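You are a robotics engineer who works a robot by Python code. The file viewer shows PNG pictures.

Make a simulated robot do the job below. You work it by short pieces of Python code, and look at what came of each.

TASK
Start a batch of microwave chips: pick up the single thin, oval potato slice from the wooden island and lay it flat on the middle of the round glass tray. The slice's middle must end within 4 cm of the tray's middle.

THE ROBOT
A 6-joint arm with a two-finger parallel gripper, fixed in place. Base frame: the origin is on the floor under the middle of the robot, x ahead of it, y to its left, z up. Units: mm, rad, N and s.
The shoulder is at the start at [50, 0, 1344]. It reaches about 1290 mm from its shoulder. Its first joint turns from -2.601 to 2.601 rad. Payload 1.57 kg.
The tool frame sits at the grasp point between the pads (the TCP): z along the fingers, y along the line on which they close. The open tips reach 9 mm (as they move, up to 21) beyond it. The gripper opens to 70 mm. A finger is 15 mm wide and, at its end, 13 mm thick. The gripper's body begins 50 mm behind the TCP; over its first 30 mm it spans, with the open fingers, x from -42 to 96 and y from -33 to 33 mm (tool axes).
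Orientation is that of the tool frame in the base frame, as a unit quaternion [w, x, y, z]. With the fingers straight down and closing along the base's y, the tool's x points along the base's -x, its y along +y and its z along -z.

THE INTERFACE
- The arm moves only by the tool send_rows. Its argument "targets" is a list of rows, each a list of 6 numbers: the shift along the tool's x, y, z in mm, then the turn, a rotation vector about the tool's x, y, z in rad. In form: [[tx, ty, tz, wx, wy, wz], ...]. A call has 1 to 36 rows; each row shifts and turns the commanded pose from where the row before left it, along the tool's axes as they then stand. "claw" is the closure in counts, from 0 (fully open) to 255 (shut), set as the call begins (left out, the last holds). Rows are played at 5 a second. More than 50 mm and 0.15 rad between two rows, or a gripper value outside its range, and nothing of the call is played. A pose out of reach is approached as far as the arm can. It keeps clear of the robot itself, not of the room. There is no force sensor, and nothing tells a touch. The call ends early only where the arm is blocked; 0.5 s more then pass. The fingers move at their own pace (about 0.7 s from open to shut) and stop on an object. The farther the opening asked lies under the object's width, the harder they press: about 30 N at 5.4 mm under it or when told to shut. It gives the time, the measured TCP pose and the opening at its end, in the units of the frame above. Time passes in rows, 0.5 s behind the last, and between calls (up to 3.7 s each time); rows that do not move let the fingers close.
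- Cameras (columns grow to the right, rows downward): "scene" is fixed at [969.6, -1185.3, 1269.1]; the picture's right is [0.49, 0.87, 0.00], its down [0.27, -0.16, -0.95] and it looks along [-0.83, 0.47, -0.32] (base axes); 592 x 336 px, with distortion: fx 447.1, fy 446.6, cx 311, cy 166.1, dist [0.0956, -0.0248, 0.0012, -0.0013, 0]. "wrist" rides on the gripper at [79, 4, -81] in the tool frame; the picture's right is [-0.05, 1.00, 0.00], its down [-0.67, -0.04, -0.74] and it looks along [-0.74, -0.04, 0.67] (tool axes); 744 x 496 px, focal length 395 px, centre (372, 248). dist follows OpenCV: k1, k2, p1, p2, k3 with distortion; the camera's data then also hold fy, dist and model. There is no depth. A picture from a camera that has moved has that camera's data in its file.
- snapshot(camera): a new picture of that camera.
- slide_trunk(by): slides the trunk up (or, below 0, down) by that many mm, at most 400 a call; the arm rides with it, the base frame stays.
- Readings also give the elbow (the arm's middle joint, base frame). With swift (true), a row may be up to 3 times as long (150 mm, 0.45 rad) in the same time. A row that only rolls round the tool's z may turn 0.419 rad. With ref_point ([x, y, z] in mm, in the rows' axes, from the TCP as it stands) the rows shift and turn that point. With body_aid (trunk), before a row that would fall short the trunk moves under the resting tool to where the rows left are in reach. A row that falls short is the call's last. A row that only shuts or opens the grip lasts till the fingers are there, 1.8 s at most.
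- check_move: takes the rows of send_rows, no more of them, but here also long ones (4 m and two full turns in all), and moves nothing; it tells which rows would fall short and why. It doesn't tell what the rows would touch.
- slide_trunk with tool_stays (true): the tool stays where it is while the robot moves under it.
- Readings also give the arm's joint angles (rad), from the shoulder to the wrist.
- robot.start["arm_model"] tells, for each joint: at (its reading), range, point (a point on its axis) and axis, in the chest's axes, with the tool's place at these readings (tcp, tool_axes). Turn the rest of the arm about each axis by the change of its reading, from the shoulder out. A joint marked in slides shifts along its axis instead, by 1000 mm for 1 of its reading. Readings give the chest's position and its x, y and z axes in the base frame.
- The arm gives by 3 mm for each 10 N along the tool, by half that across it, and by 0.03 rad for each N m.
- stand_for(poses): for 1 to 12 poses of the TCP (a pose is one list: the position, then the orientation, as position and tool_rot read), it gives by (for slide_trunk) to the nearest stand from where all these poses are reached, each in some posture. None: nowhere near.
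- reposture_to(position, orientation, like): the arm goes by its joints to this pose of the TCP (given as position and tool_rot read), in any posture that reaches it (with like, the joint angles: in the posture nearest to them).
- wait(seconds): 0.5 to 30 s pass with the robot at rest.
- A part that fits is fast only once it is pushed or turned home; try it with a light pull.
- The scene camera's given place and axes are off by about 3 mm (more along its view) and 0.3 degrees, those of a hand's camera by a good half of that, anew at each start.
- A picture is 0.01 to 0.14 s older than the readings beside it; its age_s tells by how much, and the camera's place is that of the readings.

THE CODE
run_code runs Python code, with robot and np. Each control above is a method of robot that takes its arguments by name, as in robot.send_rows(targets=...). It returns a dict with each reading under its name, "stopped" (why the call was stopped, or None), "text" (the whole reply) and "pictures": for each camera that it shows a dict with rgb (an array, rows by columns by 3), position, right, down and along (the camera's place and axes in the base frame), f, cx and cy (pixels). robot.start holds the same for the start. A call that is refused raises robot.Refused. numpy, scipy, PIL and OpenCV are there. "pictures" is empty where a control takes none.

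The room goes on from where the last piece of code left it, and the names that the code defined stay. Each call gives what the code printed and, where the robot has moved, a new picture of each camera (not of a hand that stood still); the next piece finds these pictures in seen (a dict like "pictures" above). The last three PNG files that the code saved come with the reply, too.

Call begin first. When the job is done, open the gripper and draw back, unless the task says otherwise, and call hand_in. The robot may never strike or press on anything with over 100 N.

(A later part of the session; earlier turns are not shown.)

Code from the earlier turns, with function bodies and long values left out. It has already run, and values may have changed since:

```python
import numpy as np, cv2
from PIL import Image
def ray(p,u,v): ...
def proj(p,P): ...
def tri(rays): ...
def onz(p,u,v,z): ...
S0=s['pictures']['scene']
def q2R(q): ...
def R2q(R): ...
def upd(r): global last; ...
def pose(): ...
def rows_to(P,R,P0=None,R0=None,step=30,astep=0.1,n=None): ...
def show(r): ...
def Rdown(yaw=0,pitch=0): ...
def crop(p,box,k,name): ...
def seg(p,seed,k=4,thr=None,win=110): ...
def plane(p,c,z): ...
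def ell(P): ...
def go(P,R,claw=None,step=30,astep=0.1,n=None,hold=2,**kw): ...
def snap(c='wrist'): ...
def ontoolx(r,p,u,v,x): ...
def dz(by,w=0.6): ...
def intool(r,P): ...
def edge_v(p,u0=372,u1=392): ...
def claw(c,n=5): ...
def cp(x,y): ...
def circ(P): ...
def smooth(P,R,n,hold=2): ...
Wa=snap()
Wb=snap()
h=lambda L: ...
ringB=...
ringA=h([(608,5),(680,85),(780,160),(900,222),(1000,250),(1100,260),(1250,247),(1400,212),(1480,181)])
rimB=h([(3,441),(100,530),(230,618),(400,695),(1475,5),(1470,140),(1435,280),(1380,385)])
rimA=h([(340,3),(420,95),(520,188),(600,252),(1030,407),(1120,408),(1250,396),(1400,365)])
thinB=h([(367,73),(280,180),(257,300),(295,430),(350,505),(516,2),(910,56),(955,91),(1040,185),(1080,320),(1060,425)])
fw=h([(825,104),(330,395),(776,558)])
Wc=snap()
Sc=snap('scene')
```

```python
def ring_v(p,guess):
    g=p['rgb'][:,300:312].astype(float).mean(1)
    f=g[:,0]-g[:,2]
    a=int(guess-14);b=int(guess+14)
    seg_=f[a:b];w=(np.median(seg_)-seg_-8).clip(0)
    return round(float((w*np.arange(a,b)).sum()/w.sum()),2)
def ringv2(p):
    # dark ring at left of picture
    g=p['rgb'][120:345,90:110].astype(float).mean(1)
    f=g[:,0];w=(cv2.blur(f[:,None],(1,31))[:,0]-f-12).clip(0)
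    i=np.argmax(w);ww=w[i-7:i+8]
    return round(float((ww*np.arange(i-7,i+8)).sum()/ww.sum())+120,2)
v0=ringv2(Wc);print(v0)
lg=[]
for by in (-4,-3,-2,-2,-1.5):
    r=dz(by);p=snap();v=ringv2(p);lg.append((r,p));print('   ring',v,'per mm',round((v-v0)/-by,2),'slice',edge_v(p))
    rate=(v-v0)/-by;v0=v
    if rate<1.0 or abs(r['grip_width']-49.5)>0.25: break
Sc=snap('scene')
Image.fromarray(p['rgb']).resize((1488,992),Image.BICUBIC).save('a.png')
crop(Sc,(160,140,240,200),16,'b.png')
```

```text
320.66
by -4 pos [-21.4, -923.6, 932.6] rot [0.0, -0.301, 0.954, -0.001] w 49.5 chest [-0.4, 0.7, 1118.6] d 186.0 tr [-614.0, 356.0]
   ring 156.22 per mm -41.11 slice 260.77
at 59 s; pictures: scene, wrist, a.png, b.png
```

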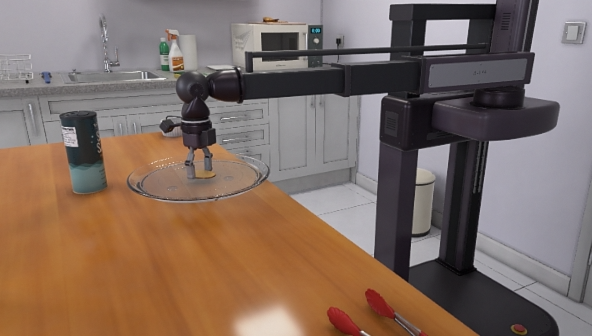

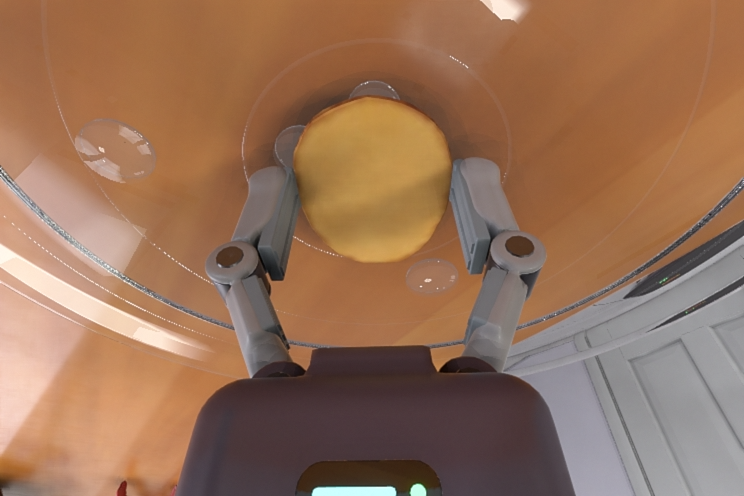

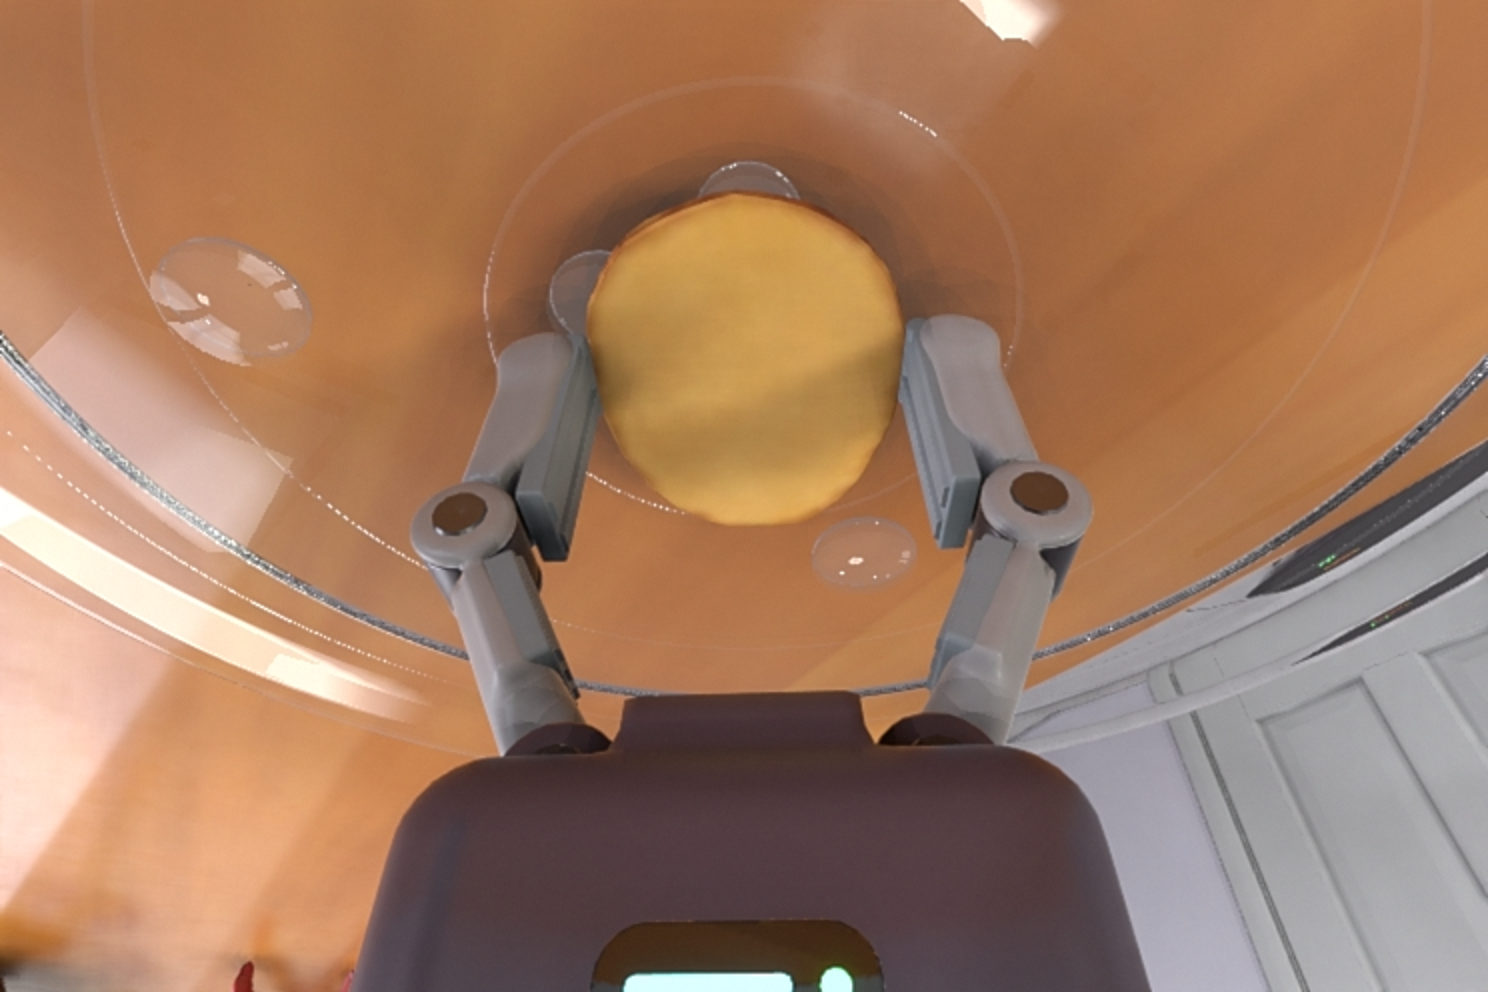

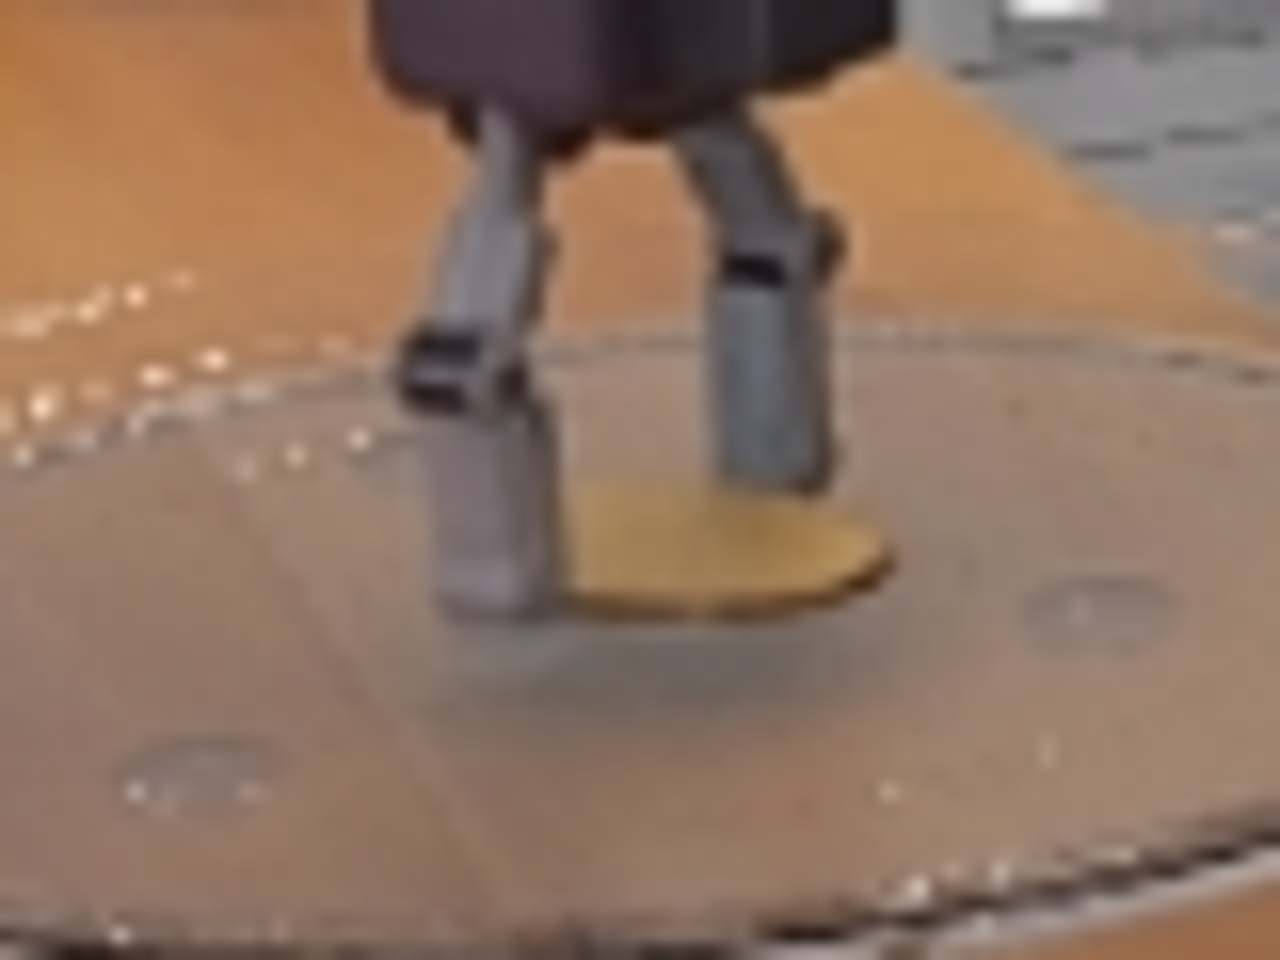

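```python
def track(pa,pb,c,hw=30,hh=20,s=14):
    A=cv2.cvtColor(pa['rgb'],cv2.COLOR_RGB2GRAY).astype(np.float32);B=cv2.cvtColor(pb['rgb'],cv2.COLOR_RGB2GRAY).astype(np.float32)
    A=cv2.GaussianBlur(A,(0,0),1);B=cv2.GaussianBlur(B,(0,0),1)
    u,v=int(round(c[0])),int(round(c[1]))
    T=A[v-hh:v+hh,u-hw:u+hw];I=B[v-hh-s:v+hh+s,u-hw-s:u+hw+s]
    m=cv2.matchTemplate(I,T,cv2.TM_CCOEFF_NORMED);j,i=np.unravel_index(m.argmax(),m.shape)
    def sub(a,b,c): return .5*(a-c)/(a-2*b+c)
    dj=sub(*m[j-1:j+2,i]) if 0<j<2*s else 0;di=sub(*m[j,i-1:i+2]) if 0<i<2*s else 0
    return np.array([i+di-s,j+dj-s])
print(track(Wc,p,(120,143),45,35),track(Wc,p,(432,274),26,12))
cL=np.array([116.,150]);cR=np.array([432.,281]);pp=p
for by in (-3,-2,-2,-1.5,-1.5):
    r=dz(by);p=snap();dL=track(pp,p,cL,45,35);dR=track(pp,p,cR,26,12);cL+=dL;cR+=dR;pp=p
    print('   per mm',np.round(dL/-by,2),np.round(dR/-by,2),'slice',edge_v(p))
    if max(dL[1],dR[1])/-by<1.2 or abs(r['grip_width']-49.5)>0.25: break
Sc=snap('scene')
Image.fromarray(p['rgb']).resize((1488,992),Image.BICUBIC).save('a.png')
crop(Sc,(160,140,240,200),16,'b.png')
```

```text
[-4.86876921  7.69227049] [0.49245584 7.2693477 ]
by -3 pos [-21.6, -921.6, 930.5] rot [0.0, -0.301, 0.954, -0.001] w 49.5 chest [-0.8, 0.3, 1115.0] d 184.5 tr [-611.0, 359.0]
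   per mm [-2.39  1.38] [-0.12  1.62] slice 266.24
by -2 pos [-22.0, -921.2, 927.7] rot [0.0, -0.301, 0.954, -0.001] w 49.5 chest [-0.5, 1.0, 1113.4] d 185.7 tr [-609.0, 361.0]
   per mm [-1.46  2.14] [0.02 1.95] slice 269.98
by -2 pos [-22.0, -921.1, 927.2] rot [0.0, -0.301, 0.954, -0.001] w 49.5 chest [-0.4, 2.5, 1111.6] d 184.4 tr [-607.0, 363.0]
   per mm [-0.38  0.42] [0.02 0.49] slice 261.03
at 63 s; pictures: scene, wrist, a.png, b.png
```

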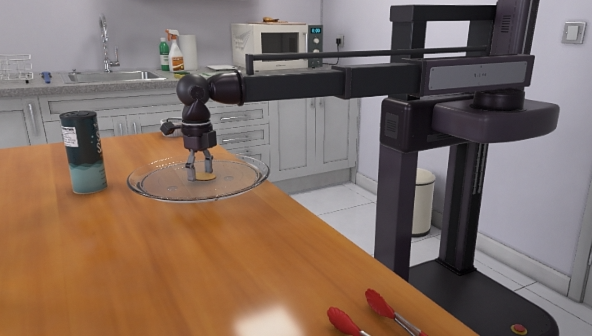

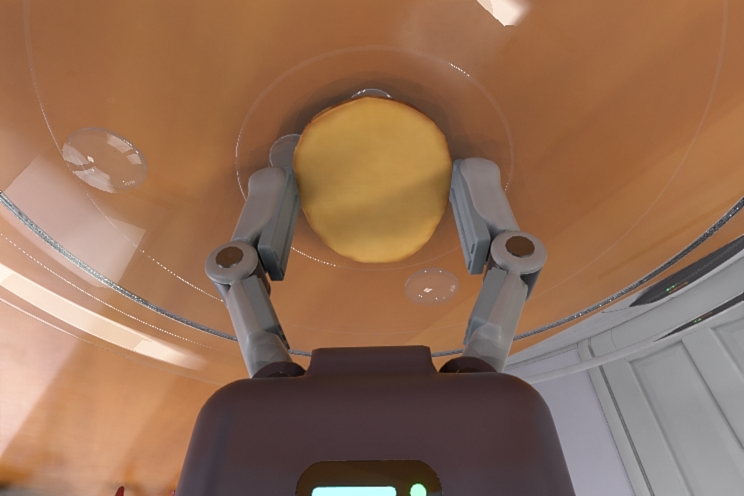

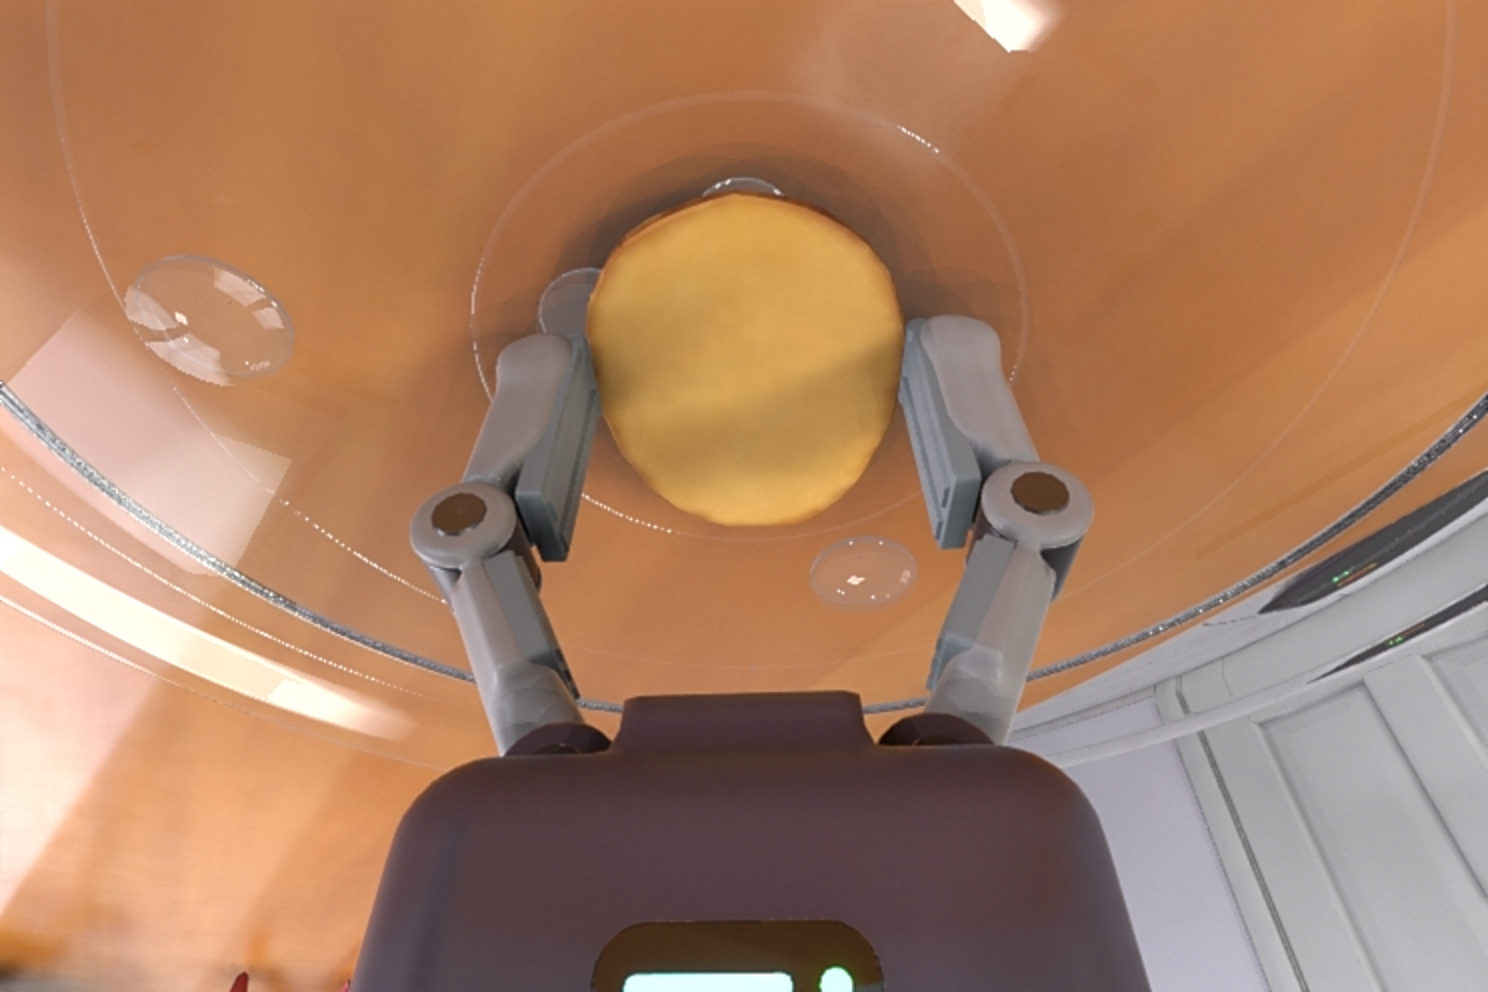

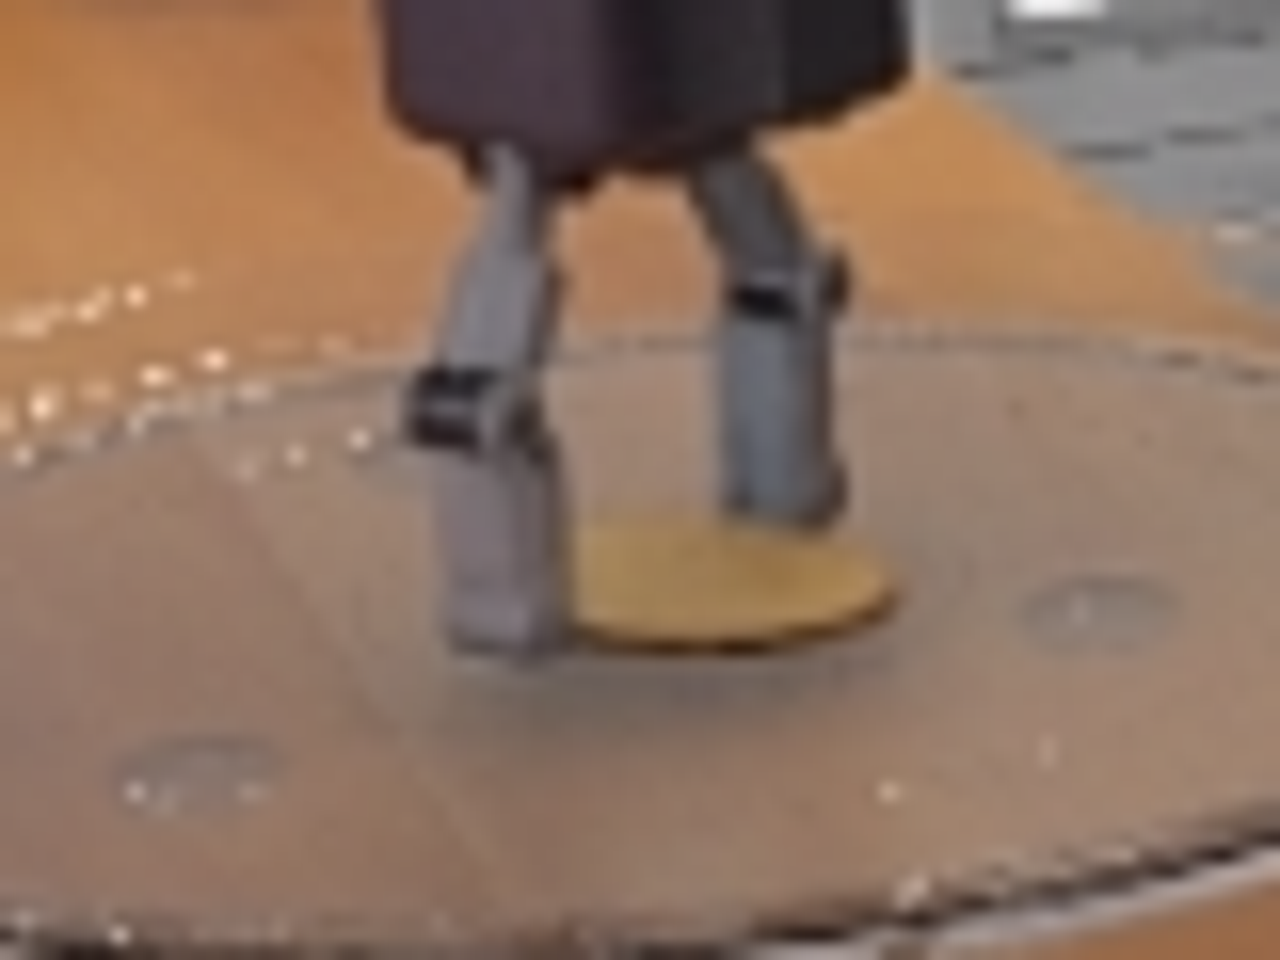

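```python
dz(1.0)
r=claw(50,5)
p=snap();Sc=snap('scene')
Image.fromarray(p['rgb']).resize((1488,992),Image.BICUBIC).save('a.png')
crop(Sc,(160,140,240,200),16,'b.png')
```

```text
by 1.0 pos [-22.0, -921.1, 927.3] rot [0.0, -0.301, 0.954, 0.0] w 49.5 chest [0.7, 1.5, 1112.8] d 185.5 tr [-608.0, 362.0]
t 65.5 pos [-22.1, -922.1, 926.5] rot [0.001, -0.301, 0.954, 0.001] w 55.9 stopped None trunk [-608.0, 362.0] q [1.648, 0.0, 0.202, 0.241, 0.0, -1.569, -2.26]
at 66 s; pictures: scene, wrist, a.png, b.png
```

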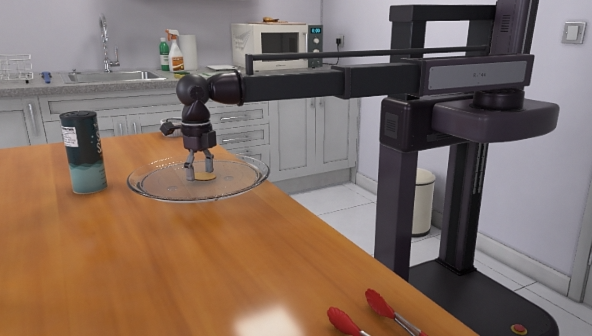

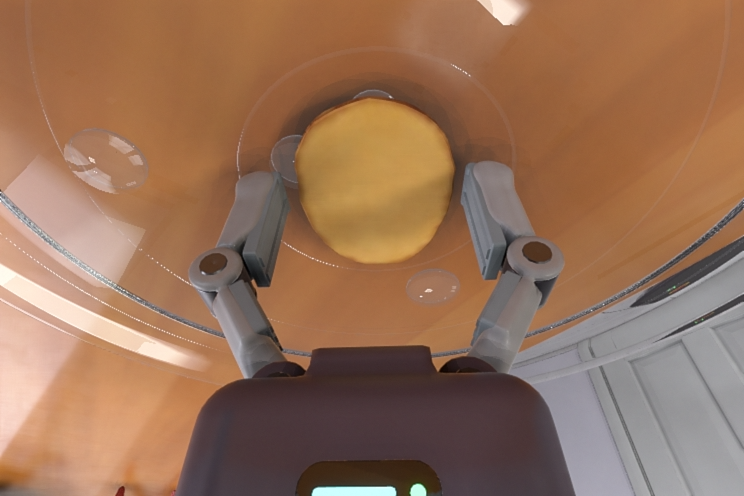

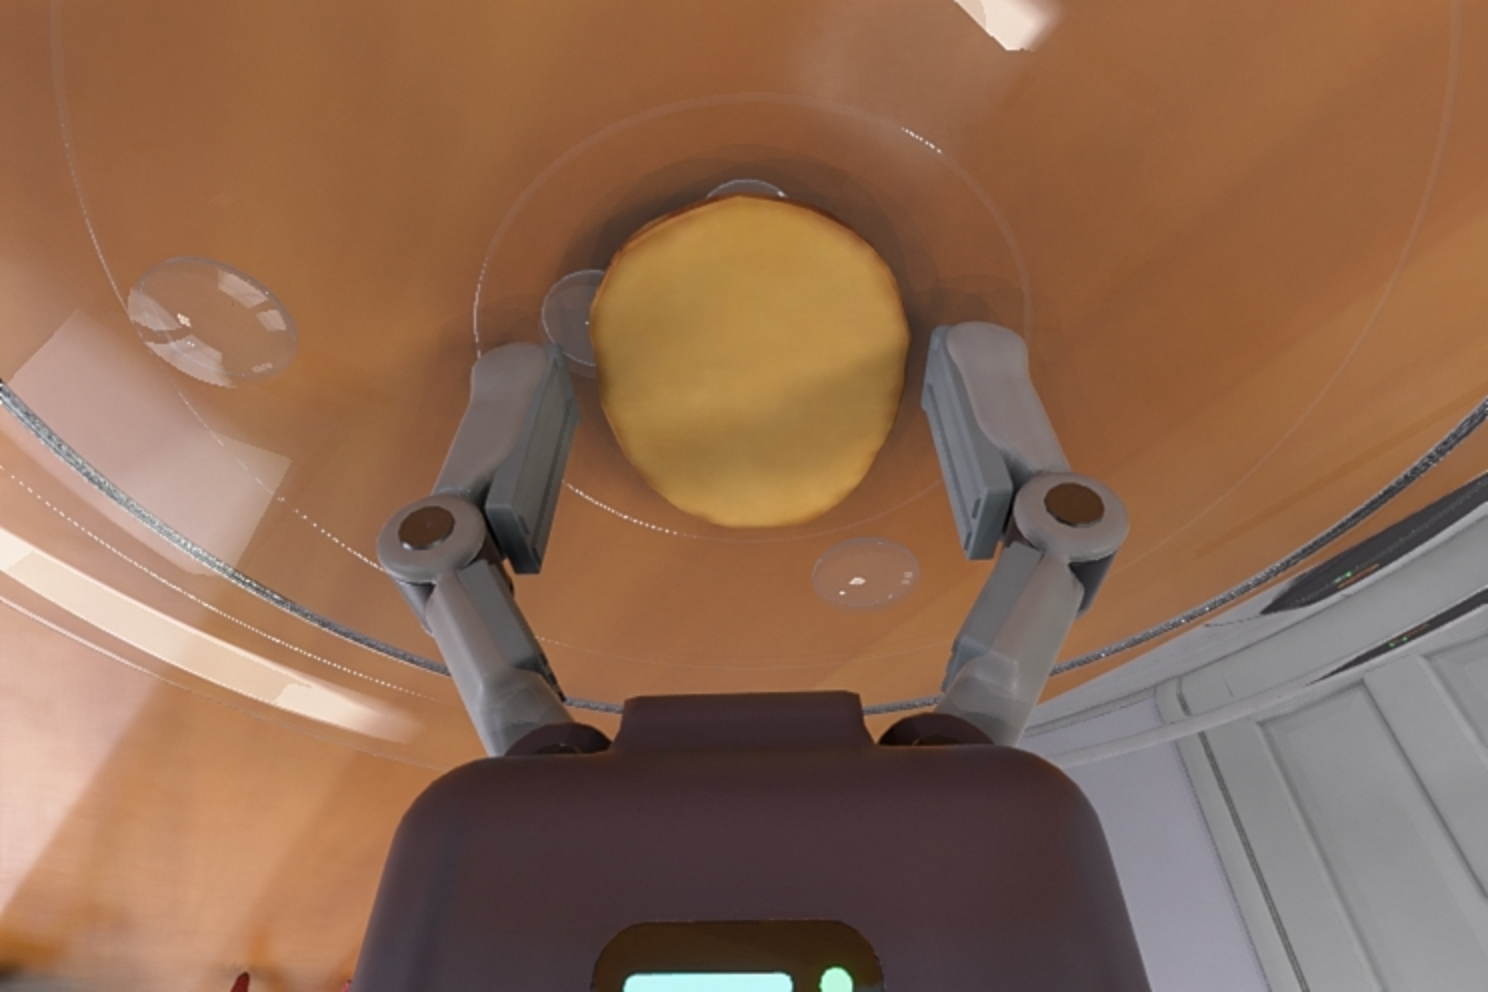

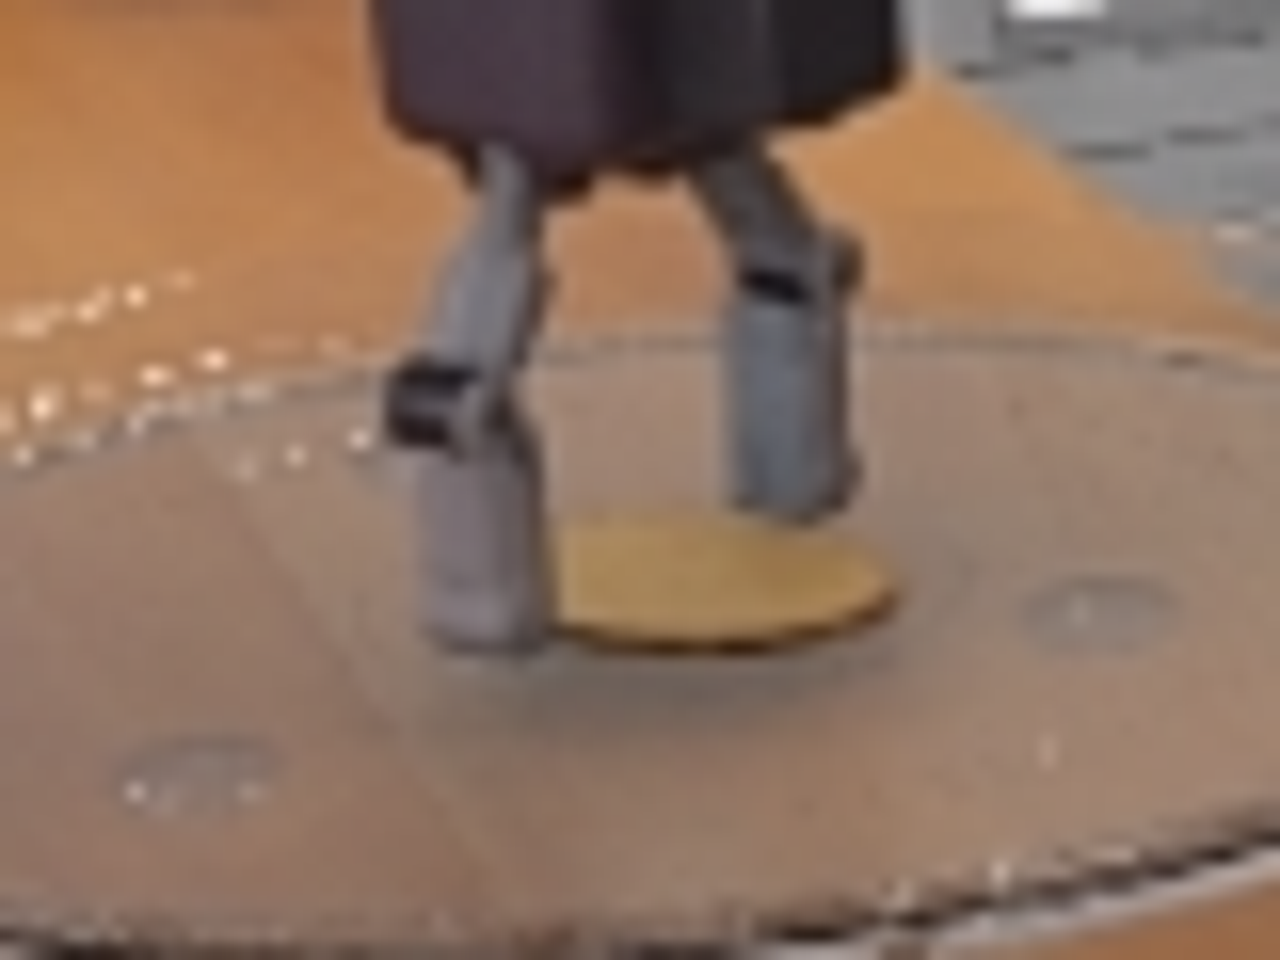

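```python
r=claw(0,4)
dz(30);dz(100)
r=smooth([-85,-935,0],Rdown(np.radians(10)),10)
r=upd(robot.wait(seconds=2))
Wf=snap();Sf=snap('scene')
Image.fromarray(Wf['rgb']).resize((1488,992),Image.BICUBIC).save('a.png')
crop(Sf,(115,140,285,215),11,'b.png')
```

```text
t 66.9 pos [-22.3, -922.2, 926.5] rot [0.001, -0.301, 0.954, 0.001] w 70.1 stopped None trunk [-608.0, 362.0] q [1.649, 0.0, 0.202, 0.241, 0.0, -1.569, -2.26]
by 30 pos [-22.5, -921.7, 955.6] rot [0.001, -0.301, 0.954, 0.001] w 70.1 chest [-0.3, 0.0, 1143.3] d 187.7 tr [-638.0, 332.0]
by 100 pos [-23.2, -921.2, 1058.1] rot [0.001, -0.301, 0.954, 0.001] w 70.1 chest [0.4, 0.2, 1243.9] d 185.8 tr [-738.0, 232.0]
t 73.3 pos [-84.3, -935.5, 1056.6] rot [-0.001, -0.087, 0.996, -0.004] w 70.1 stopped None trunk [-738.0, 232.0] q [1.712, 0.0, 0.213, 0.251, 0.0, -1.564, -1.888]
at 75 s; pictures: scene, wrist, a.png, b.png
```

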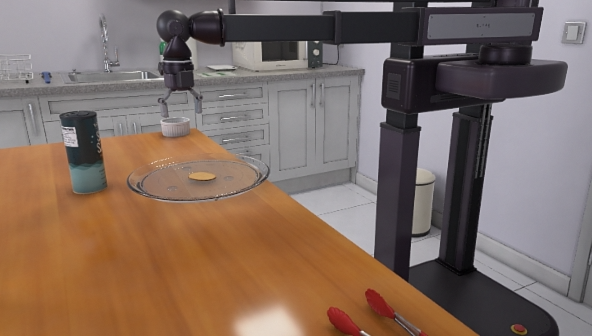

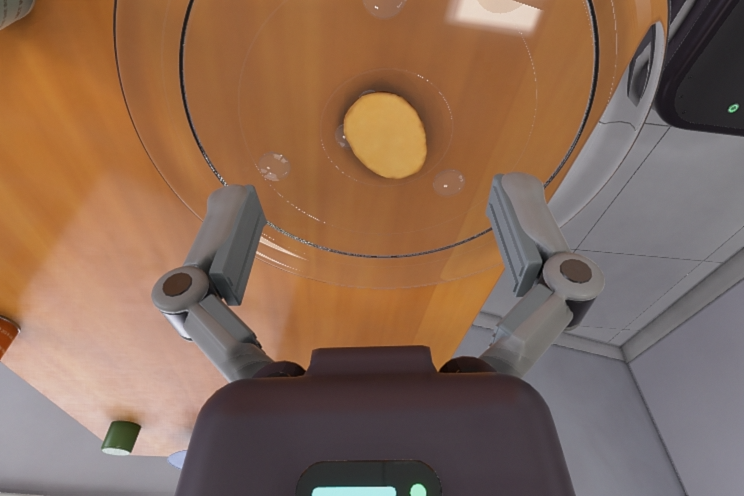

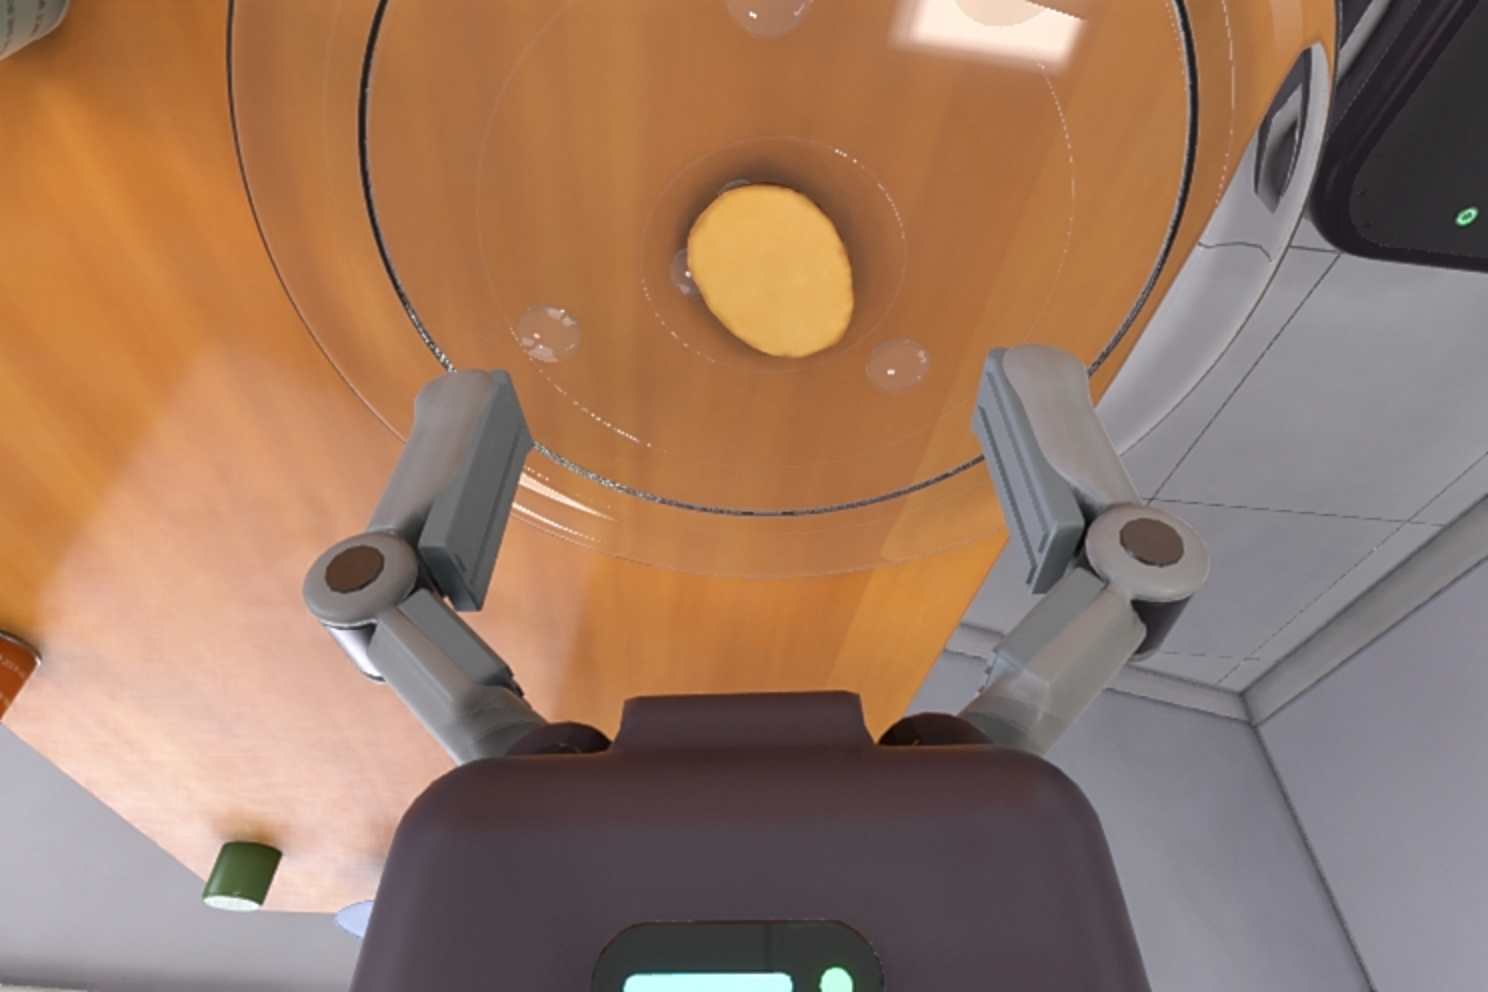

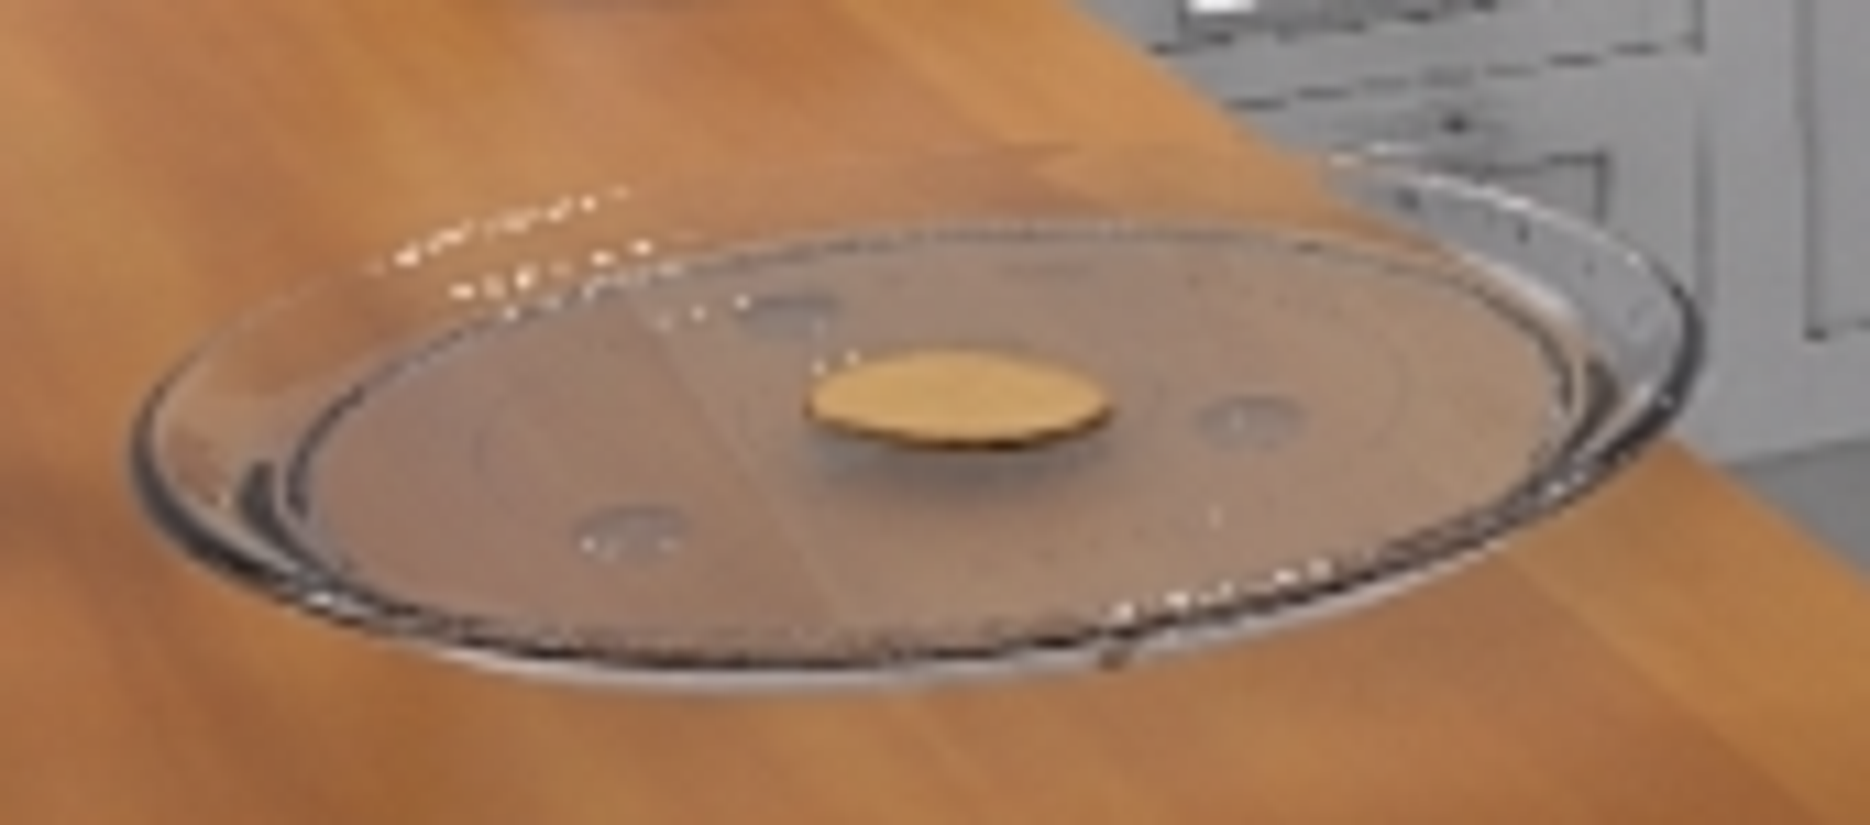

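```python
cf=seg(Wf,(385,135),win=70)[::4]
e=ell(plane(Wf,cf,911));print('slice',e)
ringF=h([(383,3),(362,120),(375,230),(410,315),(450,368),(540,450),(640,495),(770,514),(900,493),(980,460),(1095,368),(1160,265),(1192,130),(1180,5)])
t=circ(plane(Wf,ringF,904));print('tray',t,'offset mm',np.hypot(e[0]-t[0],e[1]-t[1]))
dz(60)
r=smooth([-60,-760,0],Rdown(0),12)
r=upd(robot.wait(seconds=3))
Sg=snap('scene');crop(Sg,(0,90,592,336),3,'b.png')
```

```text
slice [ -20.2 -920.9   51.6   66.8  131.8]
tray [-2.170e+01 -9.201e+02  1.288e+02  4.000e-01] offset mm 1.6999999999999786
by 60 pos [-84.8, -936.2, 1117.5] rot [-0.001, -0.088, 0.996, -0.004] w 70.1 chest [-0.8, 0.2, 1302.5] d 185.0 tr [-798.0, 172.0]
t 80.1 pos [-57.8, -759.6, 1116.3] rot [0.001, 0.002, 1.0, 0.002] w 70.1 stopped None trunk [-798.0, 172.0] q [1.712, 0.0, 0.126, 0.162, 0.002, -1.574, -1.709]
at 83 s; pictures: scene, wrist, b.png
```

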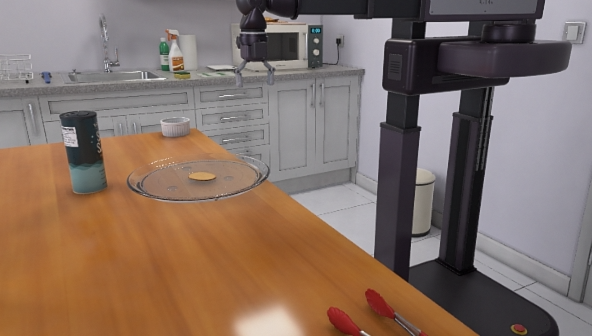

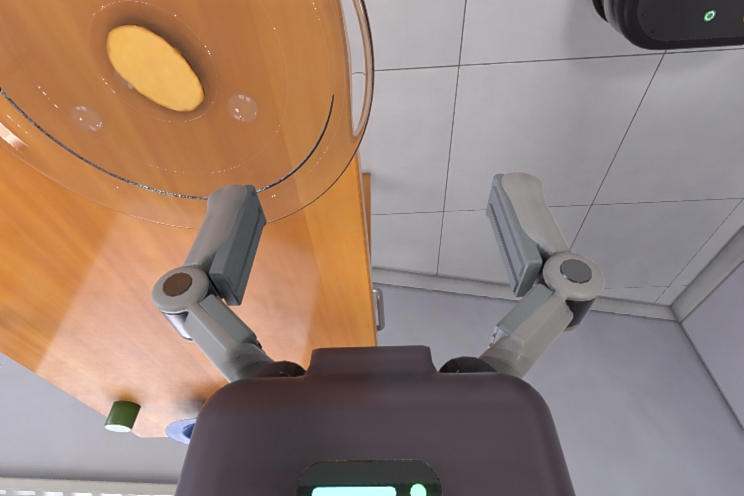

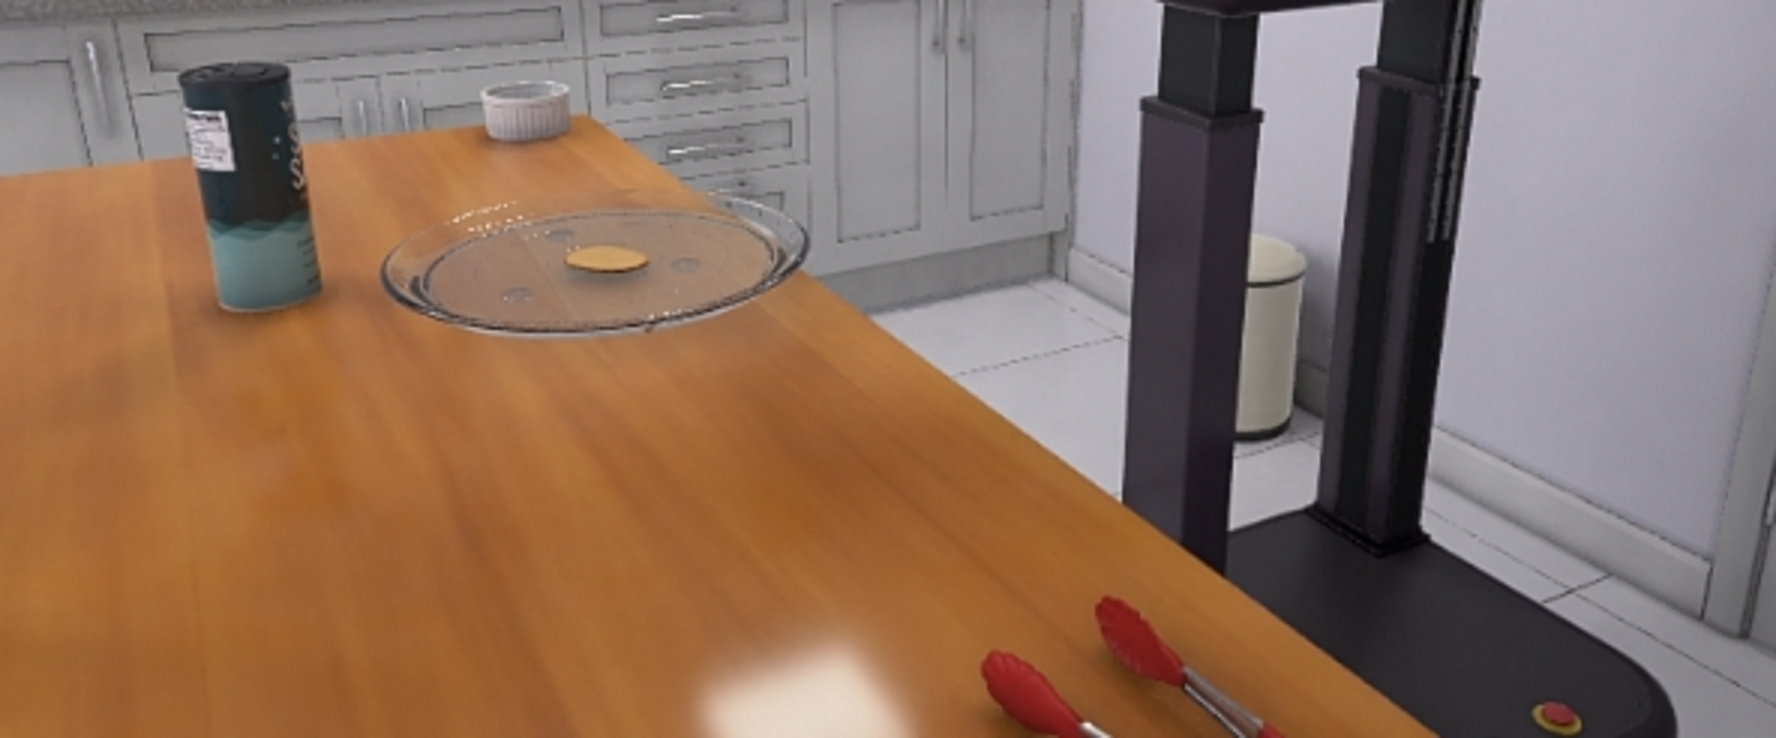

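Request:
hand_in()

```text
Handed in.
```

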